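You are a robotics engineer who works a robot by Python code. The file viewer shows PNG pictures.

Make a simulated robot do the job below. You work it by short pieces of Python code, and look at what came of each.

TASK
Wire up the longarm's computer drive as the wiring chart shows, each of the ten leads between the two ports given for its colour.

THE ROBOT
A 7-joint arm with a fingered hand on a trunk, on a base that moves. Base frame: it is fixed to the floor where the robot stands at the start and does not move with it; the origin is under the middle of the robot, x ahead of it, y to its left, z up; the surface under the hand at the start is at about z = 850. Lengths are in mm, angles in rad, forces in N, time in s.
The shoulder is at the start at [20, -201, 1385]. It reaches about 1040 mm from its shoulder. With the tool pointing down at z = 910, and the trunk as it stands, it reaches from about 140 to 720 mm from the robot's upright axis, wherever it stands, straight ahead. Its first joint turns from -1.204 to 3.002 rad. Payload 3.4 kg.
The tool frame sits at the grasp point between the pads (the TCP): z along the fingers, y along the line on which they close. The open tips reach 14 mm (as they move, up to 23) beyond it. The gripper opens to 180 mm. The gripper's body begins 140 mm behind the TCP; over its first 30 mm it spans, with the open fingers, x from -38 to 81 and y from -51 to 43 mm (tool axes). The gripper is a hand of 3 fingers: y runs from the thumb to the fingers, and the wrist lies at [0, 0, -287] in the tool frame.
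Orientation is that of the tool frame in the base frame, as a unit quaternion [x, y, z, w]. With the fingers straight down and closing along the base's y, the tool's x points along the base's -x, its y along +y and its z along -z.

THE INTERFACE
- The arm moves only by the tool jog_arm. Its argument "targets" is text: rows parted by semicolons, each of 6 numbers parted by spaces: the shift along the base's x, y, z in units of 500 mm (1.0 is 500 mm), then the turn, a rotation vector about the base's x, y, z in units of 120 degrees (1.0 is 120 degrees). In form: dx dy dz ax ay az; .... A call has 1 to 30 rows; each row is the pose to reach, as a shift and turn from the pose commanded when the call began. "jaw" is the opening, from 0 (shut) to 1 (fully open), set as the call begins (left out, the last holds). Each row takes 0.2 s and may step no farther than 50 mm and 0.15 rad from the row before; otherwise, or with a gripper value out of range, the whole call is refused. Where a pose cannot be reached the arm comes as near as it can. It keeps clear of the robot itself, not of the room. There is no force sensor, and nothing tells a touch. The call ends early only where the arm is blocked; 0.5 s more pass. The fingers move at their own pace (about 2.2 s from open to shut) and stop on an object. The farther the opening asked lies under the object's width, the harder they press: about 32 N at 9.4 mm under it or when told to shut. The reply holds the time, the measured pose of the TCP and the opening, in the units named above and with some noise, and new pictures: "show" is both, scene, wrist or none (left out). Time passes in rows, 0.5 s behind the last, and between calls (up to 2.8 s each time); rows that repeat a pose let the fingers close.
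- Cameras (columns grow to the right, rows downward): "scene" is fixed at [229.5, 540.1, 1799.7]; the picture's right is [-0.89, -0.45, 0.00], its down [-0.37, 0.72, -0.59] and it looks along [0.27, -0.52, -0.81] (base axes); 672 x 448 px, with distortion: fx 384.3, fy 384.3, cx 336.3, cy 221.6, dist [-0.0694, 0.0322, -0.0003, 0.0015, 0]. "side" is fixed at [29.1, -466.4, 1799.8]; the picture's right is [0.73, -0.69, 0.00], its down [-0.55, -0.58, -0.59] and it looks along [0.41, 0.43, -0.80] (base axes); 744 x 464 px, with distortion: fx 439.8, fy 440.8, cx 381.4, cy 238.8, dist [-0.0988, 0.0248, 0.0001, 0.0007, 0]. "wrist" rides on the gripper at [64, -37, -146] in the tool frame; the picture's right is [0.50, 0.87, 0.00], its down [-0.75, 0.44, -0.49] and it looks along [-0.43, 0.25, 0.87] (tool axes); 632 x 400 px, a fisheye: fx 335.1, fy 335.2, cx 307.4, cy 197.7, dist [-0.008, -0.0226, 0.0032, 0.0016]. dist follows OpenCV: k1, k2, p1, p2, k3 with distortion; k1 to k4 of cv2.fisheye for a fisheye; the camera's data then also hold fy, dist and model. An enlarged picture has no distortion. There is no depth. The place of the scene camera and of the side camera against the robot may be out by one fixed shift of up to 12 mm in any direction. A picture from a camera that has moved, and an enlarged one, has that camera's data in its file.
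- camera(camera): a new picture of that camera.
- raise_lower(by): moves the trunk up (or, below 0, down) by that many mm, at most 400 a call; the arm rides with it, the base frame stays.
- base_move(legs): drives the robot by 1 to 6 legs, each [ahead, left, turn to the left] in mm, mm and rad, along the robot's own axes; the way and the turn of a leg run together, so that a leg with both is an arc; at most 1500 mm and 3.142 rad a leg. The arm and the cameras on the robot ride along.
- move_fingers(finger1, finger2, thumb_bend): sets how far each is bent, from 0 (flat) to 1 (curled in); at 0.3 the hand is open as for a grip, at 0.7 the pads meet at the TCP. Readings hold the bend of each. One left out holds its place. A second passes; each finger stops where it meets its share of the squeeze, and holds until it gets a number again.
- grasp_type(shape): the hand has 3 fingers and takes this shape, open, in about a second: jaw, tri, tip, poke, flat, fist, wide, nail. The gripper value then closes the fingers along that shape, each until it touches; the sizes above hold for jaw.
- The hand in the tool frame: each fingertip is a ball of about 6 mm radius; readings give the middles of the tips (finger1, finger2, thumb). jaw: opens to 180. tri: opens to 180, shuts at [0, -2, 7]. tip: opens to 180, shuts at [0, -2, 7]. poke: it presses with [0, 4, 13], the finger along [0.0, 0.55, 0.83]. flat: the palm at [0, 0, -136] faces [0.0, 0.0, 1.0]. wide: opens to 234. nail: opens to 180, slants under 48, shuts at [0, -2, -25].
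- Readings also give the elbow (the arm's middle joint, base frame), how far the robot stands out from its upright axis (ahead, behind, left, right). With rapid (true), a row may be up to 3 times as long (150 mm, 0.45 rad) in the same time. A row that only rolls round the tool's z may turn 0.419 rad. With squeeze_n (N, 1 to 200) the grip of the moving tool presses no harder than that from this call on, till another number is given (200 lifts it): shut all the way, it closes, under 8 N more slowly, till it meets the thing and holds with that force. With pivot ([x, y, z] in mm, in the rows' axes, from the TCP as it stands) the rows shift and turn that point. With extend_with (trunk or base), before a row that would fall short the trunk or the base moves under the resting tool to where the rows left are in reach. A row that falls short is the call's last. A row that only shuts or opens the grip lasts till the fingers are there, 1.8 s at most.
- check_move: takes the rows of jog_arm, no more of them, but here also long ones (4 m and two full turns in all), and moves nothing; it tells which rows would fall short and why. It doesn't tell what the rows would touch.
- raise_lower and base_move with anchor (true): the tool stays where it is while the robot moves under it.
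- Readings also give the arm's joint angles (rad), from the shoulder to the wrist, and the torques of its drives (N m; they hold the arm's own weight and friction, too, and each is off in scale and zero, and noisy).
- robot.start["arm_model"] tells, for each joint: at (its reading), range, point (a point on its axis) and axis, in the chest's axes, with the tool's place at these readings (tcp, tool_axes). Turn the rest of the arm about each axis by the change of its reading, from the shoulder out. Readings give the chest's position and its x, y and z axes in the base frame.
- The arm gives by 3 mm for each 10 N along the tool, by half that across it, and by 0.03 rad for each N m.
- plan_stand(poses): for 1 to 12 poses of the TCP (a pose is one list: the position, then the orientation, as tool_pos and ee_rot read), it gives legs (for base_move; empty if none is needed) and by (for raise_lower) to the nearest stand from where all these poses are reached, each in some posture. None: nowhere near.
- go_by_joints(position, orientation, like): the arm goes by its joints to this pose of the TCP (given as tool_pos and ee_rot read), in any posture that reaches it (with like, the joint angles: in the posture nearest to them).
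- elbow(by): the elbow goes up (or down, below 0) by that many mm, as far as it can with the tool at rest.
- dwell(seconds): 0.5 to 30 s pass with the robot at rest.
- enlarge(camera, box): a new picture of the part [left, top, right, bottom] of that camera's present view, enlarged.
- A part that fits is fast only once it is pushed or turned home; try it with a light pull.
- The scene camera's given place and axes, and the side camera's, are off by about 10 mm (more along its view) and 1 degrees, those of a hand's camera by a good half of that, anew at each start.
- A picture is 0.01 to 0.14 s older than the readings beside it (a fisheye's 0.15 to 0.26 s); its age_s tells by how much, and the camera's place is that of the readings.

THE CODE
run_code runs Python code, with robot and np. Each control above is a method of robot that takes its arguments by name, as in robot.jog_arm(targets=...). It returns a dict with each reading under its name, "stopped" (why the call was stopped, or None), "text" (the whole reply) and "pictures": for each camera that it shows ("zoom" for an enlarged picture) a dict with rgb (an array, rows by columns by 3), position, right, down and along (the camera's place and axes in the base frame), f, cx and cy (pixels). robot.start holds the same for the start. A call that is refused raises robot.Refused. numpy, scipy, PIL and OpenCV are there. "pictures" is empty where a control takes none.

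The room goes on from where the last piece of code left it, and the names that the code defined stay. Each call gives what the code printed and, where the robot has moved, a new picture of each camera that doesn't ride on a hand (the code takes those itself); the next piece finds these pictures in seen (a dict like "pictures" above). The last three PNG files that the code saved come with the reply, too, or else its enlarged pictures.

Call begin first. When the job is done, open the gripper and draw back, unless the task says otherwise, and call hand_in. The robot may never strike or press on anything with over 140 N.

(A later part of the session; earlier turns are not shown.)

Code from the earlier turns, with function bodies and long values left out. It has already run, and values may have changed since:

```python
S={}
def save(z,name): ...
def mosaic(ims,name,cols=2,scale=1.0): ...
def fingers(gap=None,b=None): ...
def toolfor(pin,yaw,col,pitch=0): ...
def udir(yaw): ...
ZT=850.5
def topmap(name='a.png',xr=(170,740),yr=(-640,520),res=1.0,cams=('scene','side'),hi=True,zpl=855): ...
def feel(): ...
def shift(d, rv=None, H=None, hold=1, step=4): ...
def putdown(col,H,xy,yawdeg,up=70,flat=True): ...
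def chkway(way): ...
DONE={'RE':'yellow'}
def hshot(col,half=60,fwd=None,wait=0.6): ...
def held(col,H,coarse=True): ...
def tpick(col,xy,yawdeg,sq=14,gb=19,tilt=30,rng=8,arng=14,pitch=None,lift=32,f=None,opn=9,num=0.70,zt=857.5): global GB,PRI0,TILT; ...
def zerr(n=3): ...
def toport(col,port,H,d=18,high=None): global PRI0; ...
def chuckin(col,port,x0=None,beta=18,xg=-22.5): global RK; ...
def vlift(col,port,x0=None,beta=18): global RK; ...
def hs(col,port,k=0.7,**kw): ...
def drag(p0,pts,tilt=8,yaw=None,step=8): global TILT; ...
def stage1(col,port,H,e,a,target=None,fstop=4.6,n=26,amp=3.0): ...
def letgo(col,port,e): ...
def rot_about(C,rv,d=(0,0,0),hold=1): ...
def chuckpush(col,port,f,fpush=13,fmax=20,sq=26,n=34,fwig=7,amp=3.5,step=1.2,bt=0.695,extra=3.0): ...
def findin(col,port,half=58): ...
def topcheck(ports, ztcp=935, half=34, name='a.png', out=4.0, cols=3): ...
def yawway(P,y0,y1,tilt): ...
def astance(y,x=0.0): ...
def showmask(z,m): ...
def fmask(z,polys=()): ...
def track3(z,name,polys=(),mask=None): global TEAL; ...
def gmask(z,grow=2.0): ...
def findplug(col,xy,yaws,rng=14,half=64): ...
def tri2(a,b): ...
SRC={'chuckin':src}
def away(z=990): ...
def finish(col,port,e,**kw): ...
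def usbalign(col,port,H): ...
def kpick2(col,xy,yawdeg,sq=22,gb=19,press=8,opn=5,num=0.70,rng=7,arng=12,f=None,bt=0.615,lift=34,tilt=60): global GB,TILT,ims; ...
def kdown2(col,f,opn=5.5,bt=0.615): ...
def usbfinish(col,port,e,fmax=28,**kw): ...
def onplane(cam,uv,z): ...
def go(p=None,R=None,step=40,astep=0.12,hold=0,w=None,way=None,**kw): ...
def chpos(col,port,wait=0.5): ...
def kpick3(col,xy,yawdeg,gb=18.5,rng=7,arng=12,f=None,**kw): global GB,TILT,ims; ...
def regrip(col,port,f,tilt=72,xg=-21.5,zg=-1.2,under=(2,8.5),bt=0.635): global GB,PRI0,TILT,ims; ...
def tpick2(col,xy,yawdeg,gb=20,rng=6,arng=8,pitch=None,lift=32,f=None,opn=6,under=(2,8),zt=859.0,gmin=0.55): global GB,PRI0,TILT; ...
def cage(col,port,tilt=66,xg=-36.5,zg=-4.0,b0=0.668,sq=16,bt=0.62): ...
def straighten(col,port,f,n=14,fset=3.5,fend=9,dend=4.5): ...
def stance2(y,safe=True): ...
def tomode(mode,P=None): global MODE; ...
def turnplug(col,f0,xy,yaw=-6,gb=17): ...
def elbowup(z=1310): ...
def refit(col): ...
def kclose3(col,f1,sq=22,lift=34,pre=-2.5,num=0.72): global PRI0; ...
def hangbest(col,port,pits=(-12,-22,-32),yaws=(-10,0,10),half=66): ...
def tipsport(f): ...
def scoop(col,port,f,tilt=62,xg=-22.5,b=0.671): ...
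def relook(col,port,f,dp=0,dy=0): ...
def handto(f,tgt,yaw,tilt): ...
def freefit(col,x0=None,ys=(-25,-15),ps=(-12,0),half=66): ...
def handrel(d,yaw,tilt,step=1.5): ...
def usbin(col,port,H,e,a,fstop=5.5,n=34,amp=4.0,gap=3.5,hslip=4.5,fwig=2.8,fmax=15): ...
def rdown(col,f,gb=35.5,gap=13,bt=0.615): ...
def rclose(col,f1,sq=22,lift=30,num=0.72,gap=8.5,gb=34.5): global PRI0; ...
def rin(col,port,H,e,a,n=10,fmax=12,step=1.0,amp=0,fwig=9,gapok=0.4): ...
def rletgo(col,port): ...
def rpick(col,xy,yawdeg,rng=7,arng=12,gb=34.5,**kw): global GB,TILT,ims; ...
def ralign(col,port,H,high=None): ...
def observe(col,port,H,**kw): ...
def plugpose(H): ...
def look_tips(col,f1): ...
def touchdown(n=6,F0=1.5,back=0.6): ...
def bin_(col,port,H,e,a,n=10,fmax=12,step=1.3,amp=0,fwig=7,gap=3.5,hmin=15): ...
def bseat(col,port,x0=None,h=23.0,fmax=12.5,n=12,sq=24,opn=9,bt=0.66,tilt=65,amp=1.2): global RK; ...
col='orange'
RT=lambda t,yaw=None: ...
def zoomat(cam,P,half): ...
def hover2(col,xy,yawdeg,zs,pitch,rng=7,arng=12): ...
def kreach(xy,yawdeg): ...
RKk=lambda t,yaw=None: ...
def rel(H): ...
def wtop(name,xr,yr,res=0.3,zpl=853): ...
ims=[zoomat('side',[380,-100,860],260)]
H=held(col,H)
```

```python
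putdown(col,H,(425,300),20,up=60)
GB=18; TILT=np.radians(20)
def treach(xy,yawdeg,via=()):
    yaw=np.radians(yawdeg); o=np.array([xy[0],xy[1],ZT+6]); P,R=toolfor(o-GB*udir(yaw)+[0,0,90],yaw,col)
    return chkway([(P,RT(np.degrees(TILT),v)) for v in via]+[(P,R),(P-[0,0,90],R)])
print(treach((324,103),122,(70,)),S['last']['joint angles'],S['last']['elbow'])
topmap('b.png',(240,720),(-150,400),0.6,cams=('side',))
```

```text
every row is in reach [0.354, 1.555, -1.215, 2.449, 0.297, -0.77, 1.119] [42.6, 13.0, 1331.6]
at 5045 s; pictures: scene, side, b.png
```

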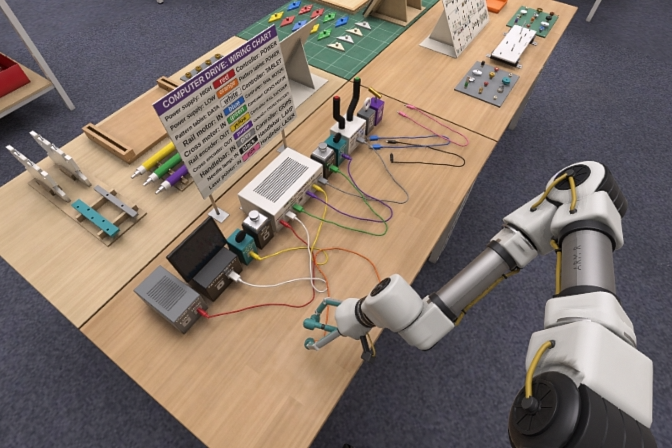

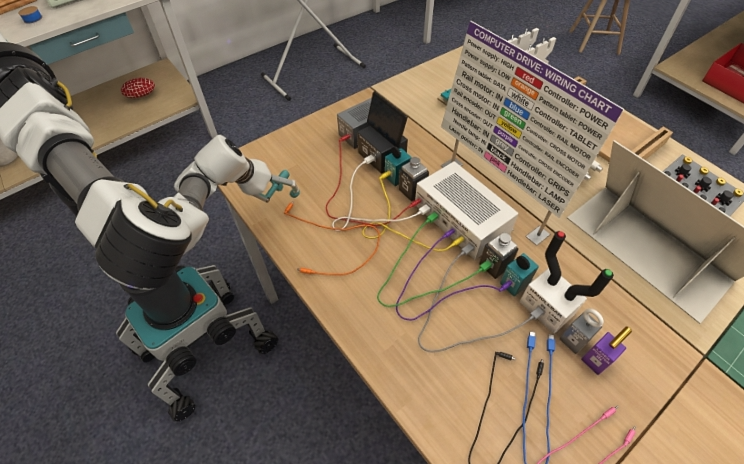

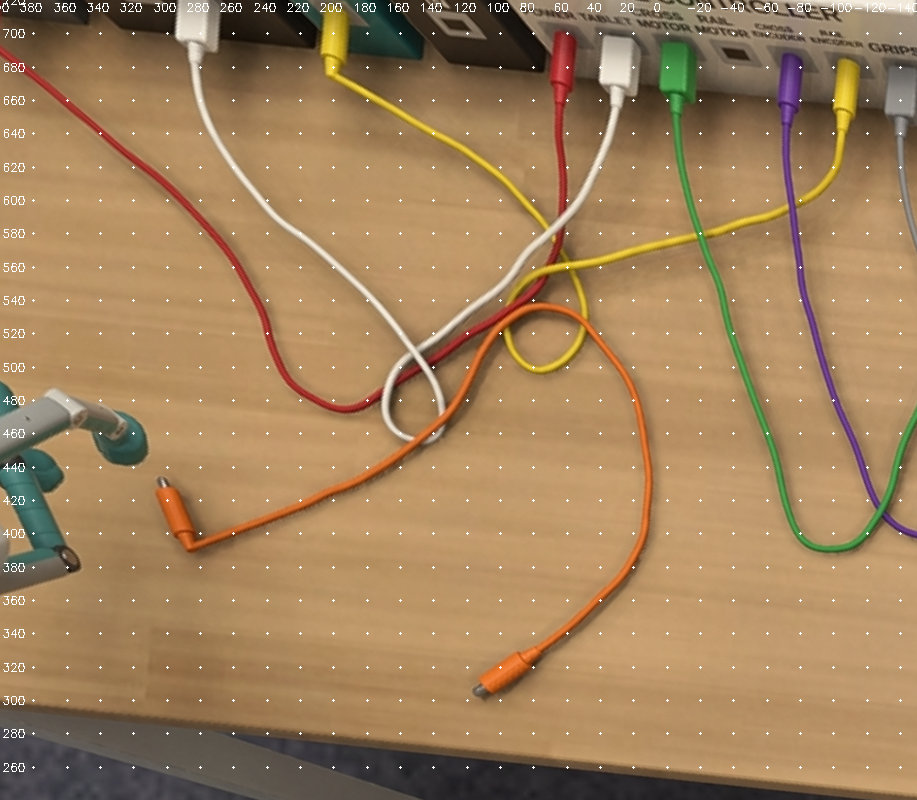

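```python
GB=19; TILT=np.radians(25)
t=treach((308,105),122,(70,)); print(t); assert t.startswith('every')
go(np.array([345,110,960.]),RT(25,70),step=25)
H=tpick(col,(308,105),122,zt=858.5,gb=19,opn=7,sq=14,lift=34,rng=8,arng=14,tilt=25); print(S['last']['joint angles'],S['last']['elbow'])
```

```text
every row is in reach
hover [308.11 110.43 856.44] ypr [124.49   0.     0.01] good 0.81 rms 0.63 sync [0.53 0.88 1.09] elbow [54.9, 16.4, 1326.6]
zerr [-0.7 -0.8  0.4]
down [306.47 108.52 856.44] ypr [124.49   0.04  -0.01] good 0.61 rms 0.47 [[-15.7, 16.7, 2.9], [-14.8, -17.1, 1.6]] [0.  0.1 0.6]
closed [[5.3, 3.0, 7.0], [-12.4, 7.1, 10.4]] [ 1.2  0.8 -3.7]
held [ 8.2 -3.2  0.8] ypr [-8.71  1.19  0.  ] good 0.35 rms 0.47 [-1.9  1. ] [[4.9, 2.4, 7.1], [-14.8, 1.2, 9.0]] [0.7, 0.66]
[0.297, 1.487, -0.684, 1.728, 1.824, -1.391, -2.059] [60.7, 14.7, 1320.8]
at 5068 s; pictures: scene, side, a.png
```

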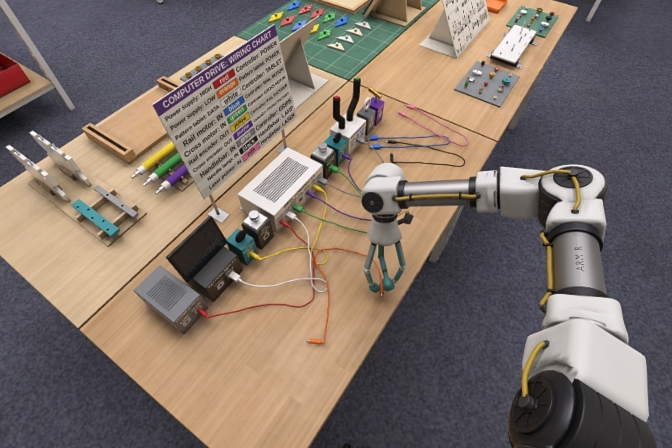

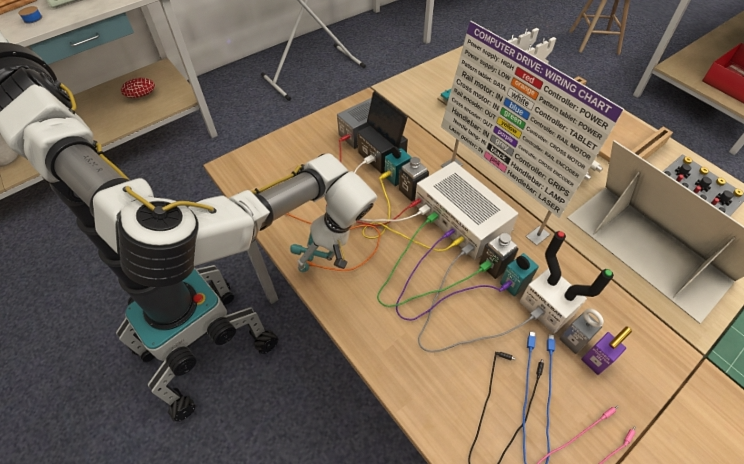

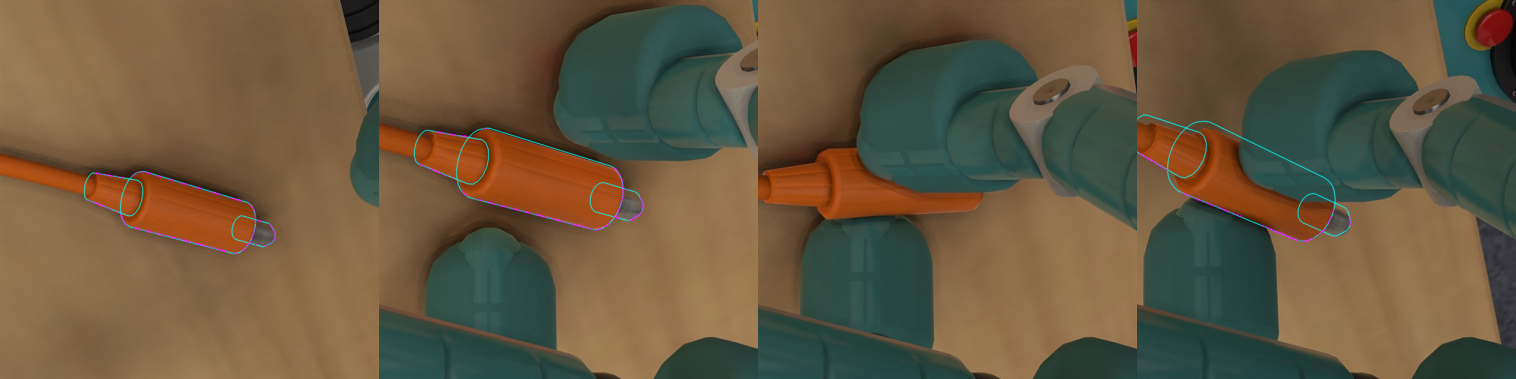

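```python
way=[(np.array([340,120,892.]),RT(25,108)),(np.array([355,170,892.]),RT(25,90)),(np.array([358,200,895.]),RT(28,78))]
t=chkway(way); print(t); assert t.startswith('every')
go(way=way,step=10,astep=0.06,hold=1); p,z=hshot(col); ims=[z['rgb']]; print(S['last']['fingertips'][:2])
stance2(800,safe=False); p,z=hshot(col); ims.append(z['rgb']); print(S['last']['fingertips'][:2],S['p'])
mosaic(ims,'a.png',cols=2,scale=0.7)
```

```text
every row is in reach
[[4.1, 3.5, 6.8], [-14.8, 1.2, 9.0]]
base [2.0, 804.4, -0.005] tool [357.4, 404.7, 894.8] elbow [42.8, 214.2, 1372.0]
[[4.1, 3.5, 6.8], [-14.8, 1.2, 9.0]] [357.68 404.05 895.31]
at 5081 s; pictures: scene, side, a.png
```

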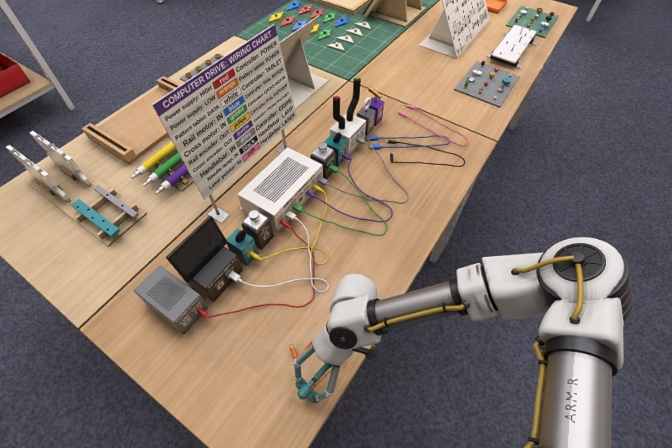

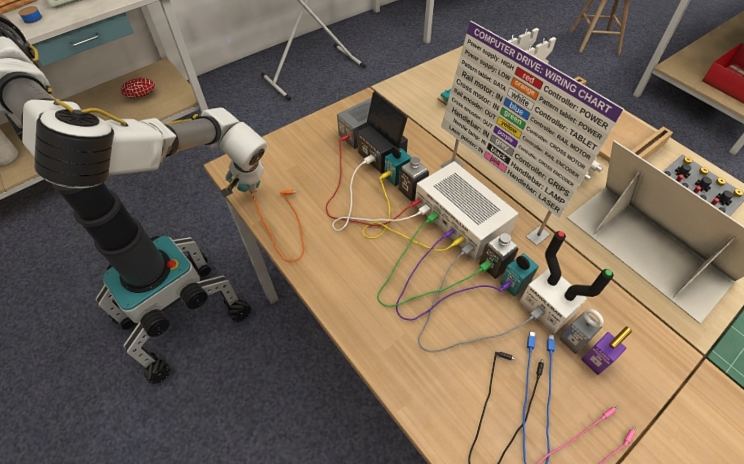

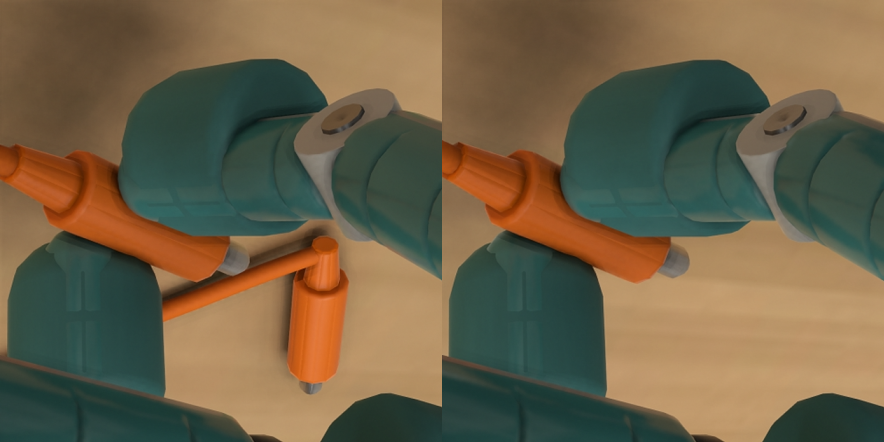

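```python
way=[(np.array([395,460,895.]),RT(30,60)),(np.array([460,495,893.]),RT(30,35)),(np.array([530,490,885.]),RT(30,15))]
t=chkway(way); print(t); assert t.startswith('every')
go(way=way,step=10,astep=0.06,hold=1)
T=np.array(S['last']['fingertips'][:2]); zb=(S['p']+S['R'].apply(T))[:,2].min(); go(S['p']+[0,0,858.5-zb],step=6,hold=1); fingers(gap=24); go(S['p']+[0,0,70],step=15); go(S['p']+[0,0,60],hold=1)
topmap('b.png',(280,760),(60,600),0.6,cams=('side',)); print(S['last']['elbow'])
```

```text
every row is in reach
[92.6, 242.1, 1236.1]
at 5091 s; pictures: scene, side, b.png
```

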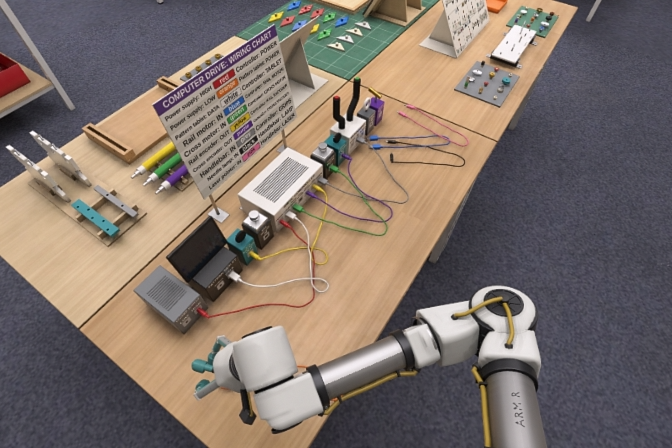

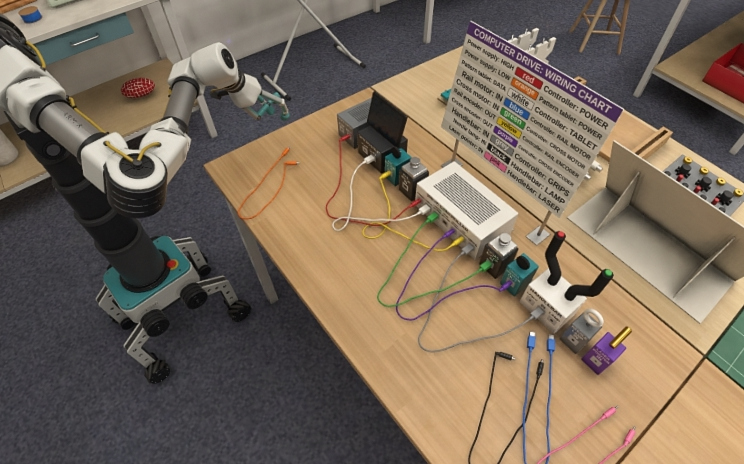

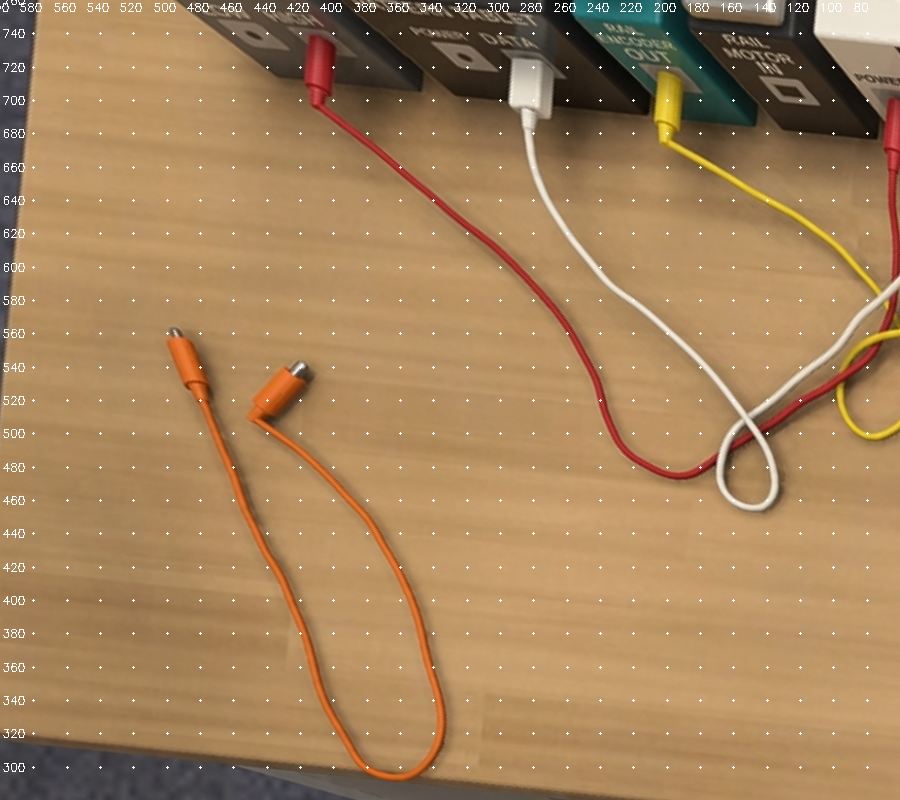

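```python
port='TPOW'; elbowup()
H=tpick(col,(536,424),-43,zt=859.0,gb=21,rng=12,arng=16)
```

```text
hover [535.15 422.6  856.45] ypr [-43.83  -0.08   0.  ] good 0.92 rms 0.39 sync [-0.08  0.2  -0.56] elbow [177.6, 277.0, 1223.0]
zerr [ 0.2  0.4 -0.3]
down [534.24 424.54 856.44] ypr [-43.88   0.09   0.01] good 0.82 rms 0.50 [[-16.9, 16.5, 1.5], [-17.0, -17.1, 3.1]] [-0.3  0.1  0.3]
closed [[9.5, 5.0, 9.2], [-10.3, 5.2, 9.6]] [-2.3  0.7 -3.3]
held [17.3  -1.74 -5.36] ypr [-4.99  2.1   0.  ] good 0.56 rms 0.45 [-0.2 -4.7] [[8.5, 3.5, 7.7], [-10.0, 2.6, 9.4]] [0.68, 0.68]
at 5115 s; pictures: scene, side, a.png
```

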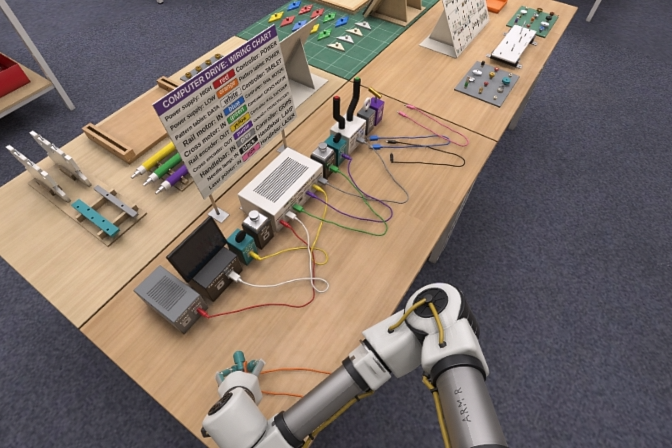

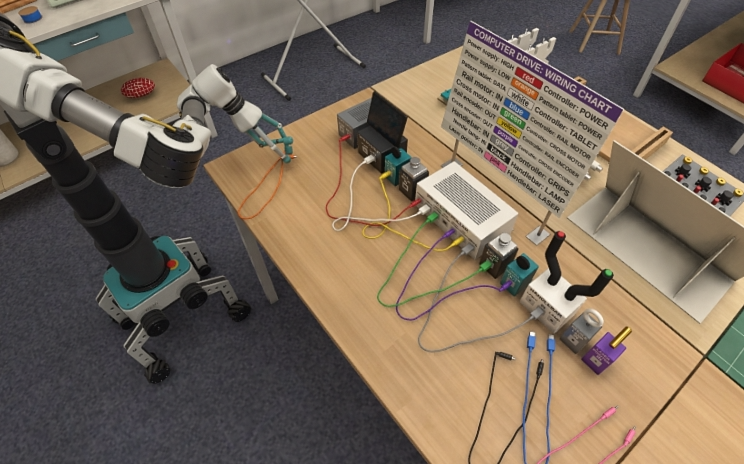

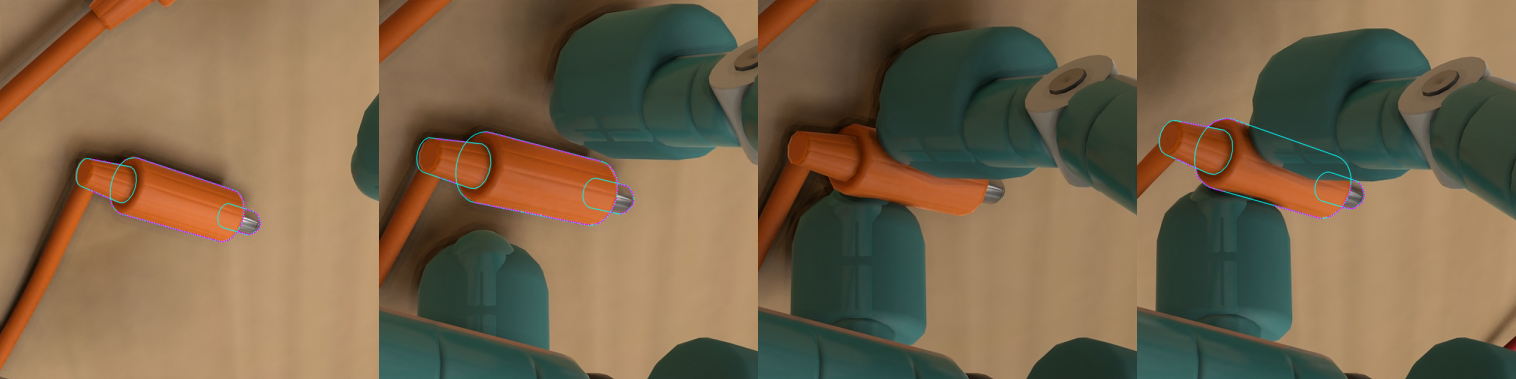

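```python
H,e,a=toport(col,port,H,high=908); save(H['im'],'c.png')
assert np.hypot(e[1],e[2])<1.2 and H['good']>0.35
H,e,a=stage1(col,port,H,e,a,target=2.6)
```

```text
e [-18.74   0.61  -0.14] ang [-1.1 -0.   0.2] hand 17.3 [-0.3 -5.4] [-5.9  2.2] g 0.59 ncc 0.97 F [ 1.   0.1 -1.2]
e [-9.44  0.13 -0.14] ang [-0.1  0.1  0.2] hand 17.2 [-0.3 -5.3] [-6.   2.3] g 0.59 ncc 0.94 F [0.  0.3 0. ]
e [-5.43 -0.17 -0.57] ang [-0.1  0.1  0.2] hand 17.2 [-0.3 -5.3] [-6.   2.2] g 0.56 ncc 0.93 F [ 1.2 -0.3 -0.9]
e [-2.9  -0.38 -0.17] ang [-0.1  0.1  0.2] hand 17.2 [-0.3 -5.3] [-6.   2.2] g 0.57 ncc 0.94 F [ 0.6  0.3 -0.2]
Traceback (most recent call last):
  File "code355", line 3, in <module>
    H,e,a=stage1(col,port,H,e,a,target=2.6)
          ~~~~~~^^^^^^^^^^^^^^^^^^^^^^^^^^^
  File "code300", line 9, in observe
    if H['good']<0.2: save(H['im'],'c.png'); raise Exception('lost plug')
                                             ^^^^^^^^^^^^^^^^^^^^^^^^^^^^
Exception: lost plug
at 5145 s; pictures: scene, side, c.png
```

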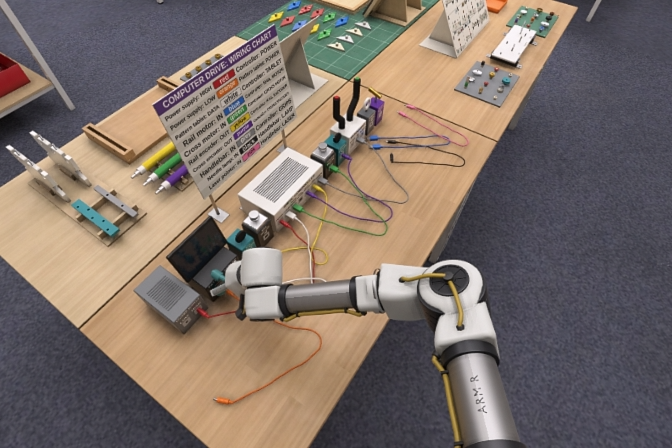

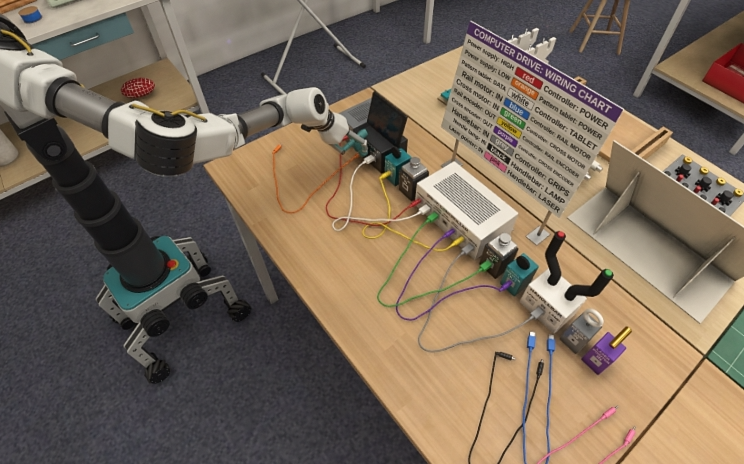

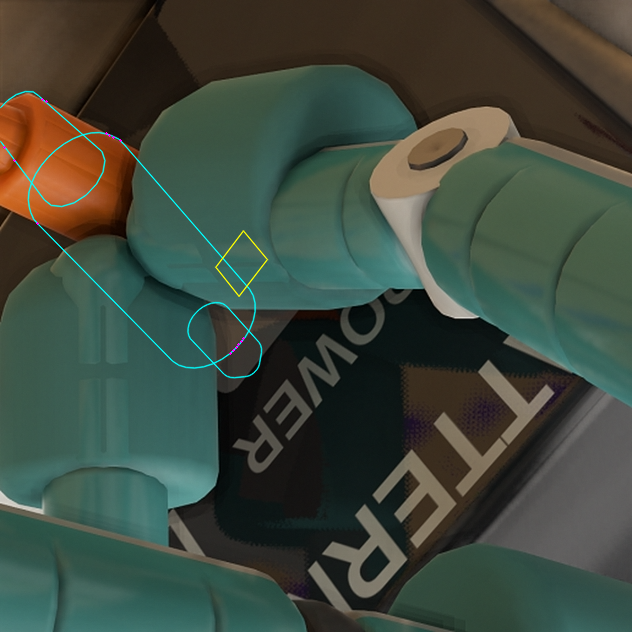

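```python
print(S['last']['fingertips'],np.round(feel(),1))
shift([-2,0,7],step=3); fingers(gap=23); shift([-16,0,10],step=5)
f=hangbest(col,port,pits=(-8,-16,-26)); save(f['im'],'a.png')
```

```text
[[7.0, 4.1, 6.4], [-4.7, -0.2, 6.7], [0.1, 53.4, -38.3]] [ 1.2  3.1 -2.6]
tip [ 3.2 -0.2 -0. ] ang [-0.6 -9.1  2.2] tips [[-21.7, 20.5, 30.4], [-17.2, -16.8, 31.5], [1.7, 5.5, 89.2]] g 0.87
at 5149 s; pictures: scene, side, a.png
```

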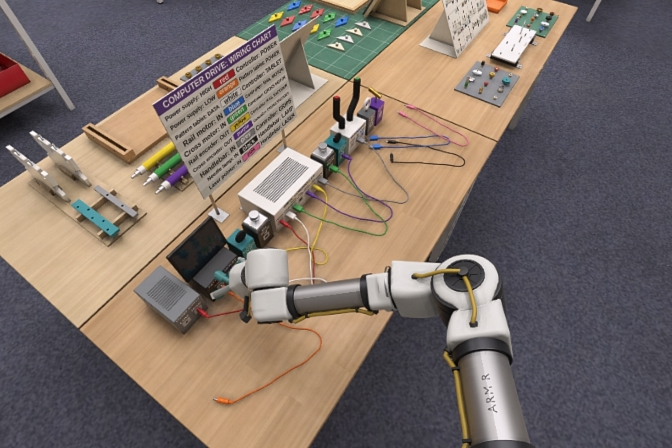

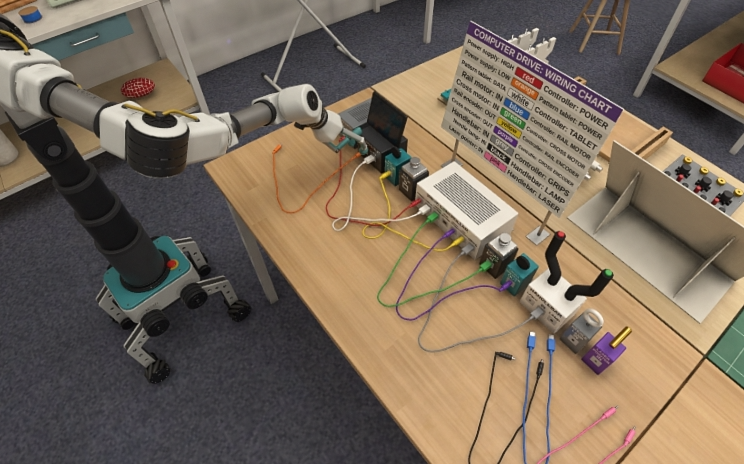

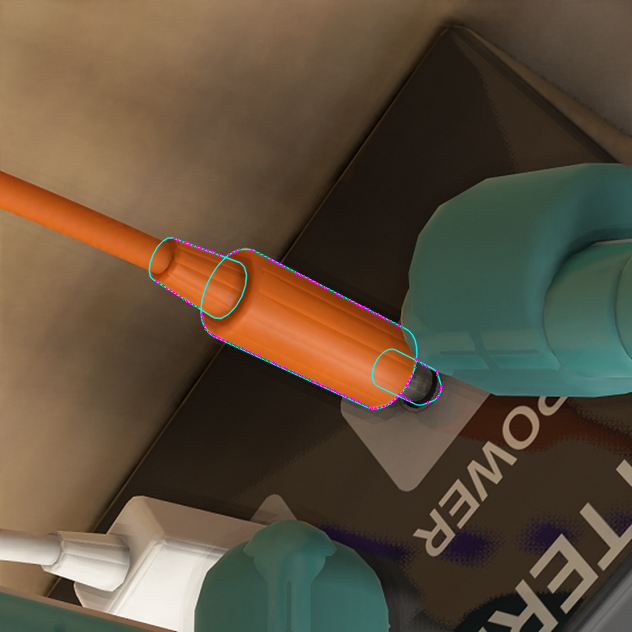

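```python
COPEN=(0.645,0.62); S['hx'][5]=0
f=chuckin(col,port); save(f['im'],'c.png'); assert f['good']>0.35 and f['depth']>1.0 and abs(f['tips'][:2,1].mean())<2.5
f=chuckpush(col,port,f,n=40)
```

```text
depth 2.4 ang [-0.2 -8.5  0.4] tips [[-46.7, -16.4, 8.5], [-46.1, 19.2, 6.9], [-31.7, 1.3, 39.1]] g 0.94 ncc 0.97 F [-9.8 -6.8  2.8]
depth 2.5 ang [-0.5 -8.7  0.3] tips [[-41.7, -17.7, -8.3], [-41.2, 17.9, -9.8], [-26.7, -0.1, 22.3]] g 0.92 ncc 0.96 F [-9.8 -7.1  3.1]
depth 2.5 ang [-0.3 -8.5  0.3] tips [[-26.8, -17.7, -8.6], [-26.2, 17.8, -10.1], [-11.8, -0.2, 22.0]] g 0.96 ncc 0.88 F [-7.8 -6.8  2.5]
depth 2.5 ang [-0.3 -8.5  0.4] tips [[-26.9, -17.7, -8.5], [-26.4, 17.9, -10.1], [-11.9, -0.1, 22.0]] g 0.96 ncc 0.88 F [-8.6 -6.9  2.7]
grip [[9.1, 6.1, 6.3], [-9.5, 5.8, 6.5], [0.8, -9.0, 7.0]] [-2.3 -0.3 -2. ]
gap0 6.7  [-0.8 -0.3 -3.7|1,-2] [-0.4 -0.1 -2.9|3,-1] [0.5 -0.0 -3.1|3,-1] [1.3 -0.2 -2.8|5,-1] [1.4 -0.6 -2.1|6,-1] [2.2 -0.1 -1.8|7,-1] [3.1 -1.2 -0.6|9,-1] [4.3 2.6 -0.1|8,0] [4.8 0.3 0.6|10,-2] [5.6 0.1 -1.7|12,-1] [7.0 -1.7 0.2|11,-1] [8.4 1.5 0.4|8,-0]
[[7.9, 7.3, 5.8], [-9.0, 7.9, 6.1], [0.1, -6.4, 5.6]]
depth 8.7 ang [-1.3  2.4 -0.3] tips [[-38.4, -17.7, -3.3], [-39.3, 15.3, -3.5], [-29.6, -1.2, 29.9]] g 0.92 ncc 0.96 F [-1.1 -0.3  0.3]
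GAP 0.6
at 5198 s; pictures: scene, side, c.png, a.png
```

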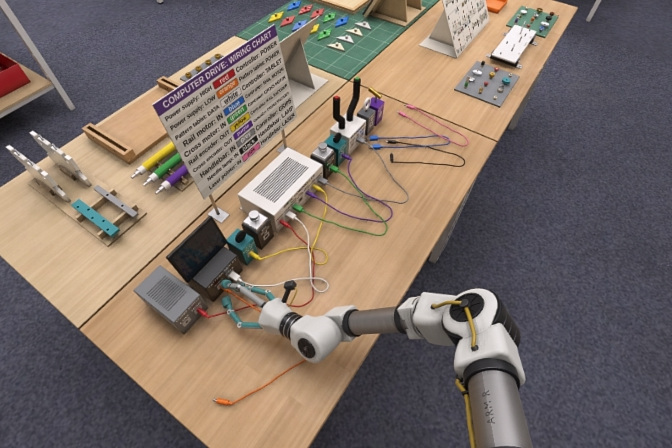

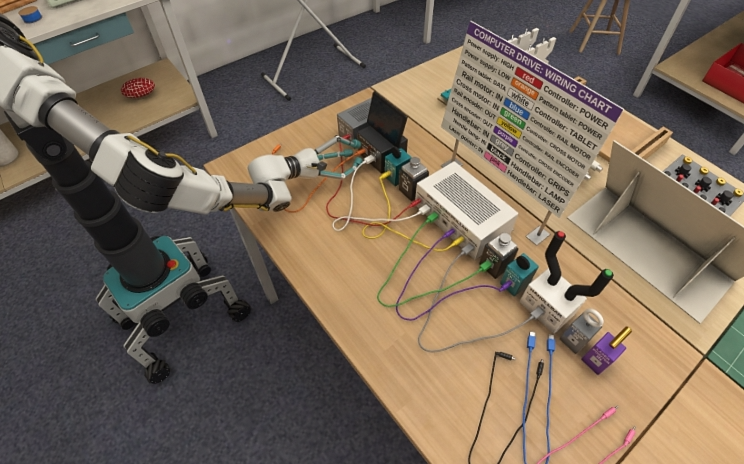

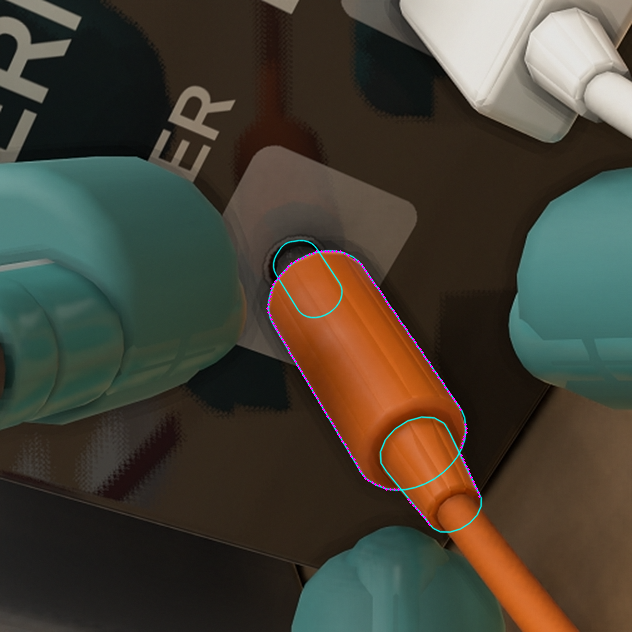

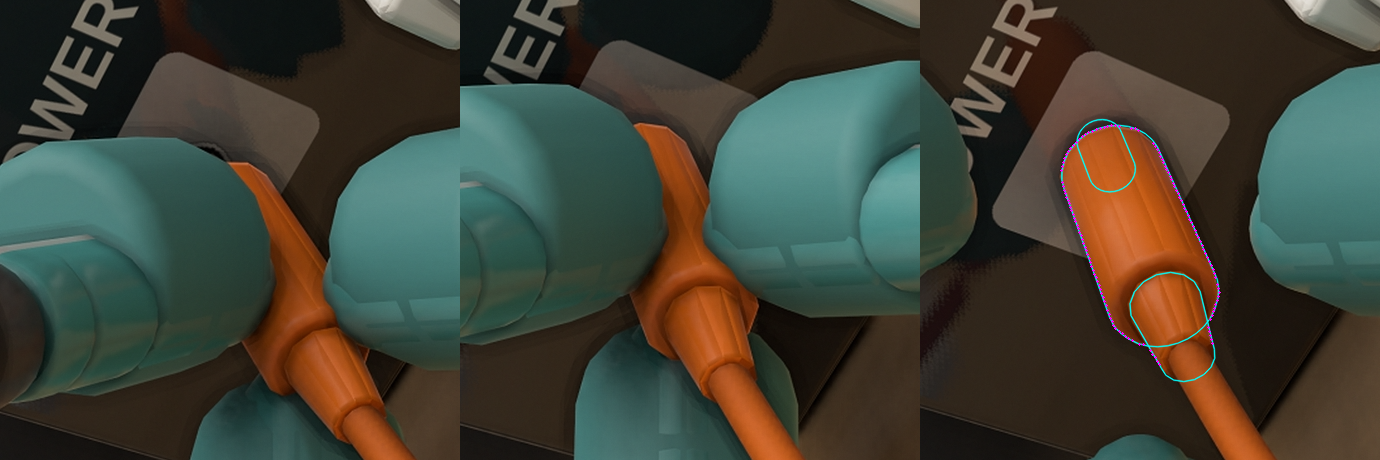

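```python
def reseat(col,port):
    f=chuckin(col,port); assert f['good']>0.35 and abs(f['tips'][:2,1].mean())<2.5
    return chuckpush(col,port,f,n=14,step=1.6,amp=2.5,extra=1.5,fmax=16)
f=reseat(col,port)
```

```text
depth 8.5 ang [-1.1  2.5 -0.3] tips [[-45.2, -15.6, 7.7], [-46.0, 17.5, 7.5], [-36.8, 0.9, 41.1]] g 0.76 ncc 0.96 F [-2.8 -0.4  0.9]
depth 8.7 ang [-1.4  2.3  0. ] tips [[-40.0, -17.1, -7.8], [-41.0, 15.9, -8.2], [-31.6, -0.4, 25.4]] g 0.90 ncc 0.94 F [-2.5 -0.4  0.8]
depth 8.7 ang [-1.4  2.4 -0.8] tips [[-24.2, -16.1, -9.3], [-25.1, 17.0, -9.4], [-15.7, 0.3, 24.1]] g 0.91 ncc 0.88 F [-1.6 -0.4  0.4]
depth 8.7 ang [-1.3  2.3 -0.7] tips [[-24.4, -17.5, -10.7], [-25.4, 15.6, -10.7], [-15.9, -1.2, 22.7]] g 0.85 ncc 0.90 F [-0.5 -0.1  0.2]
grip [[7.7, 5.2, 5.1], [-8.7, 6.3, 5.7], [0.2, -10.3, 7.8]] [-0.5  0.7 -2.2]
POP
gap0 0.5  [-0.1 -0.0 1.7|-1,-2] [0.2 0.1 1.0|1,-3] [0.8 0.2 0.1|5,-4] [1.5 -0.0 -0.7|7,-4] [2.0 -1.2 0.0|11,-4] [2.8 -0.1 -1.2|9,-4] [3.4 -0.3 -1.0|13,-4]
[[7.2, 7.2, 4.6], [-5.6, 8.9, 6.1], [0.6, -10.1, 8.5]]
depth 9.5 ang [-1.4  0.5 -0.3] tips [[-38.6, -17.7, -7.1], [-39.4, 16.9, -5.9], [-27.4, 0.1, 27.7]] g 0.78 ncc 0.94 F [-1.4  0.3  0.6]
GAP -0.2
at 5227 s; pictures: scene, side, a.png
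```

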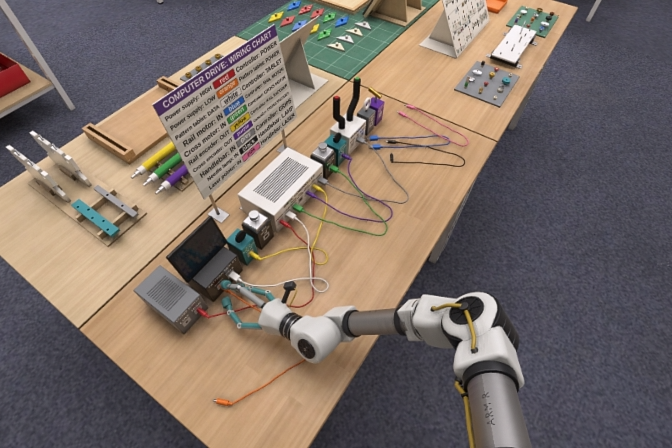

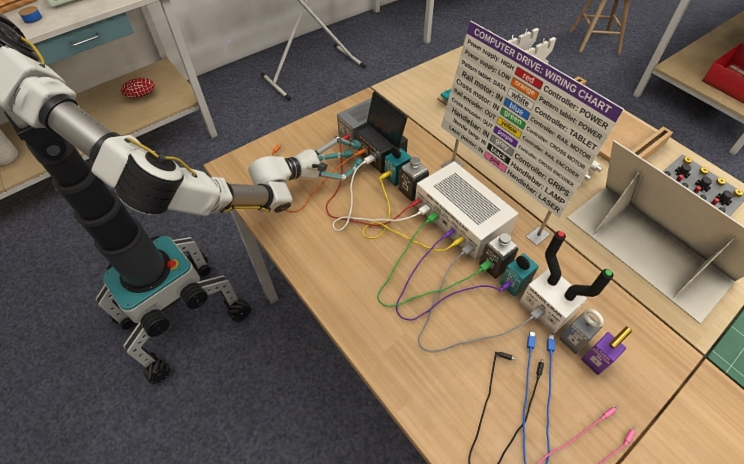

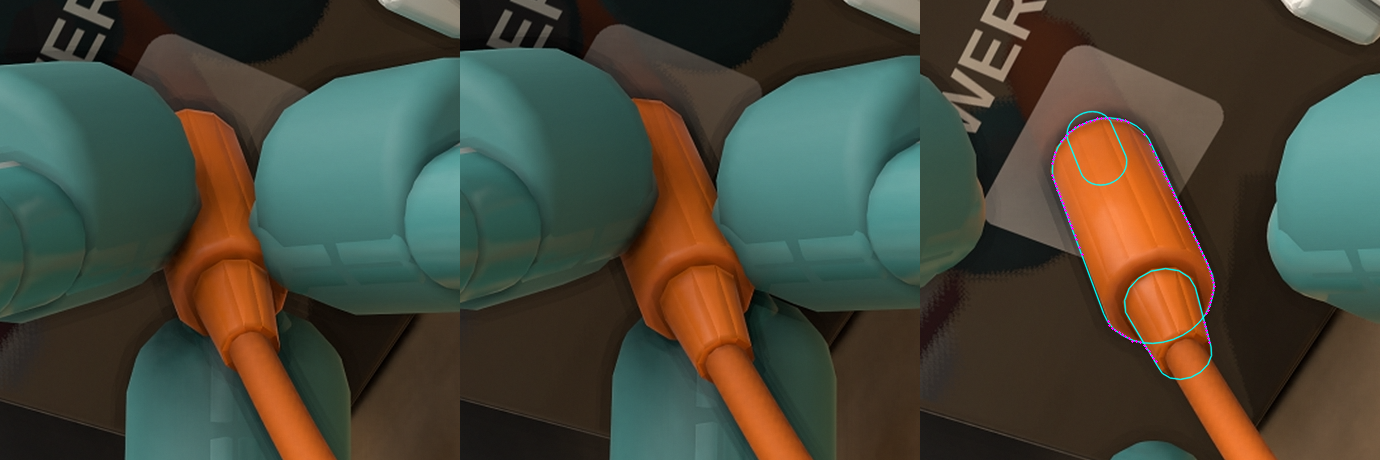

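```python
DONE['TPOW']='orange'; port='LOW'
shift([-25,0,30],step=10); go(S['p']+[-30,0,65]); tomode('T'); stance2(850); elbowup()
topmap('b.png',(380,760),(260,620),0.6,cams=('side',)); print(S['last']['elbow'])
```

```text
base [-3.8, 852.7, 0.001] tool [550.5, 359.9, 1002.9] elbow [35.6, 266.5, 1358.1]
[35.5, 264.4, 1357.2]
at 5250 s; pictures: scene, side, b.png
```

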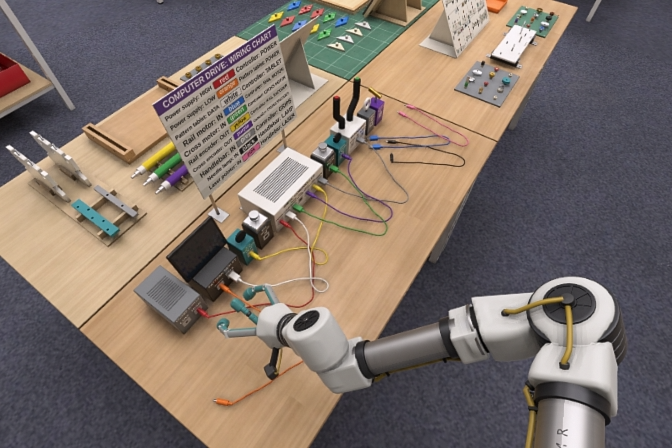

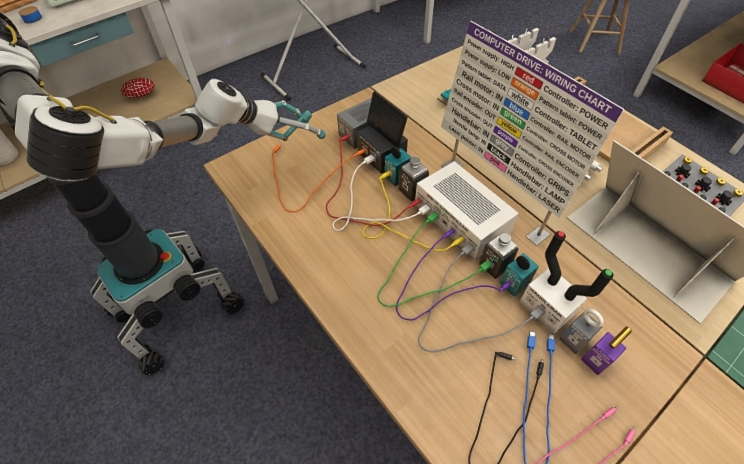

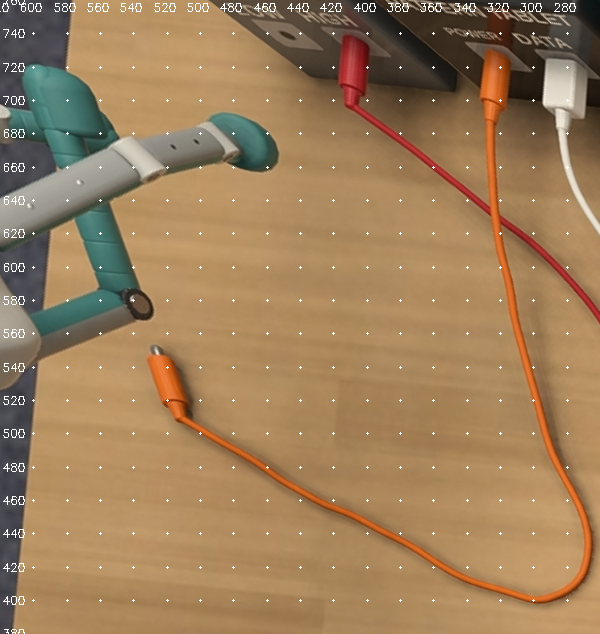

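```python
H=tpick(col,(545,525),21,zt=858.6,gb=21,rng=9,arng=14)
H,e,a=toport(col,port,H); save(H['im'],'c.png')
```

```text
hover [544.19 525.14 856.46] ypr [18.74 -0.04 -0.01] good 0.92 rms 0.50 sync [0.33 3.59 2.24] elbow [98.2, 283.5, 1275.1]
zerr [0.  0.4 0.3]
down [543.52 525.47 856.46] ypr [18.85  0.14 -0.01] good 0.93 rms 0.41 [[-16.7, 16.3, 2.9], [-16.3, -17.9, 3.6]] [-1.6 -0.2  1.9]
closed [[10.3, 5.3, 8.7], [-9.7, 5.3, 7.9]] [-1.4 -0.  -2.7]
held [16.95 -0.96 -4.6 ] ypr [-2.93  1.5  -0.  ] good 0.60 rms 0.43 [-0.1 -4.2] [[10.3, 5.3, 8.7], [-10.4, 4.2, 8.2]] [0.68, 0.68]
e [-16.94  -0.14  -0.47] ang [-0.2 -0.1  0.1] hand 17.0 [-0.2 -4.3] [-3.2  1.4] g 0.60 ncc 0.97 F [-1.1  0.2  1.1]
e [-10.42   0.3    0.23] ang [-0.1 -0.4  0. ] hand 16.9 [-0.1 -4.3] [-3.2  1.4] g 0.58 ncc 0.96 F [ 0.7 -0.1 -0.7]
e [-4.68 -0.77 -0.19] ang [-0.1 -0.3  0. ] hand 16.8 [-0.1 -4.2] [-3.2  1.4] g 0.59 ncc 0.96 F [-0.6 -0.2  0.8]
e [-2.72  0.22  0.54] ang [-0.1 -0.3  0. ] hand 16.9 [-0.1 -4.3] [-3.2  1.3] g 0.59 ncc 0.96 F [ 0.2  0.1 -0.3]
at 5282 s; pictures: scene, side, a.png, c.png
```

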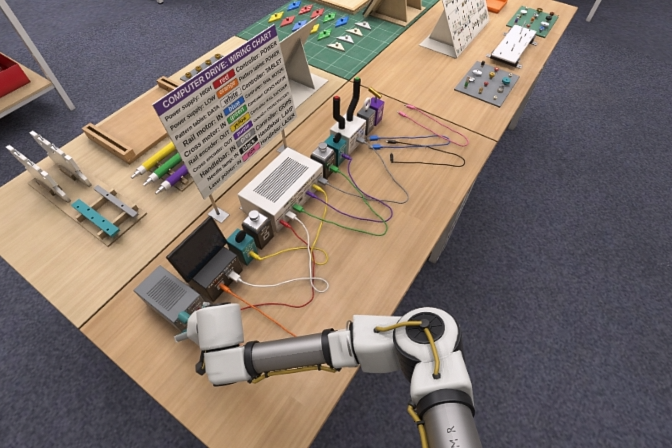

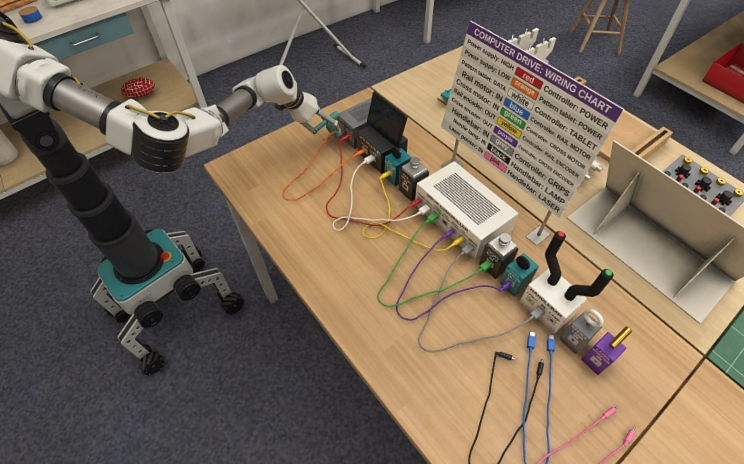

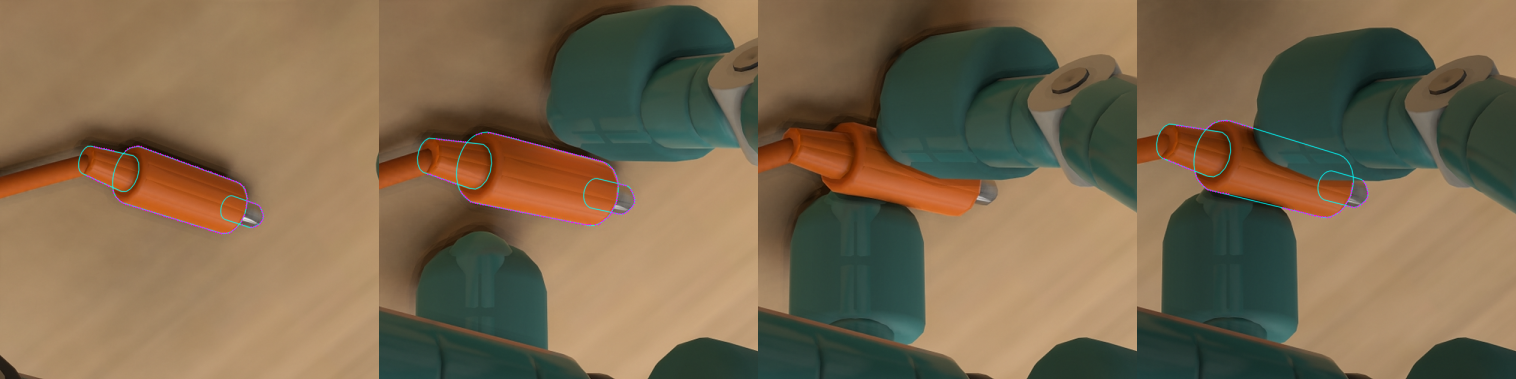

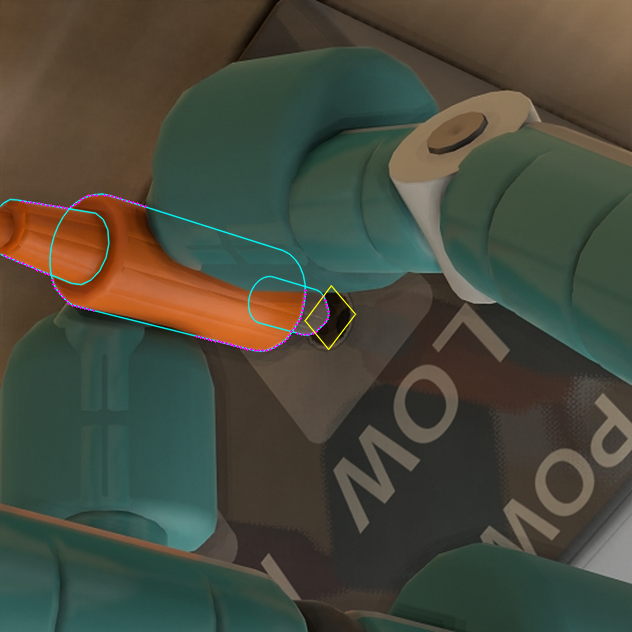

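```python
SRC['stage1']=SRC['stage1'].replace("if e[0]>target or hi>=3","if e[0]>target or (e[0]>1.7 and H['x'][0]<h0-2.5) or hi>=3"); exec(SRC['stage1'])
H,e,a=stage1(col,port,H,e,a,target=2.4)
assert e[0]>1.5
COPEN=(0.645,0.62); f=finish(col,port,e)
```

```text
[-2.8 0.3 0.4 a-0,-0 h17 F0.0] [-1.2 0.5 -0.2 a-0,-0 h17 F0.0] [-0.5 0.5 0.2 a0,-0 h17 F-0.2] [0.2 -0.1 0.0 a-0,-1 h17 F1.2] [0.8 -0.1 0.1 a-1,-2 h16 F1.7] [0.9 -0.1 0.0 a-1,-1 h16 F3.2] [1.6 -0.0 0.0 a3,-3 h15 F2.3] [2.0 -0.0 0.1 a1,-3 h14 F3.1] [1.8 0.1 0.3 a-3,-0 h14 F2.7] [[9.8, 3.1, 7.4], [-9.5, 1.2, 8.2]] g 0.56 ncc 0.97
depth 1.2 ang [ -4.2 -13.7   0.1] tips [[-20.2, 17.7, 28.7], [-16.2, -19.6, 27.5], [8.3, 1.1, 84.1]] g 0.87 ncc 0.98 F [ 0.4 -0.1 -0.2]
Traceback (most recent call last):
  File "code361", line 4, in <module>
    COPEN=(0.645,0.62); f=finish(col,port,e)
                          ~~~~~~^^^^^^^^^^^^
  File "code196", line 2, in finish
    f=letgo(col,port,e); assert f['good']>0.35 and f['depth']>1.5
                                ^^^^^^^^^^^^^^^^^^^^^^^^^^^^^^^^^
AssertionError
at 5295 s; pictures: scene, side, a.png, b.png
```

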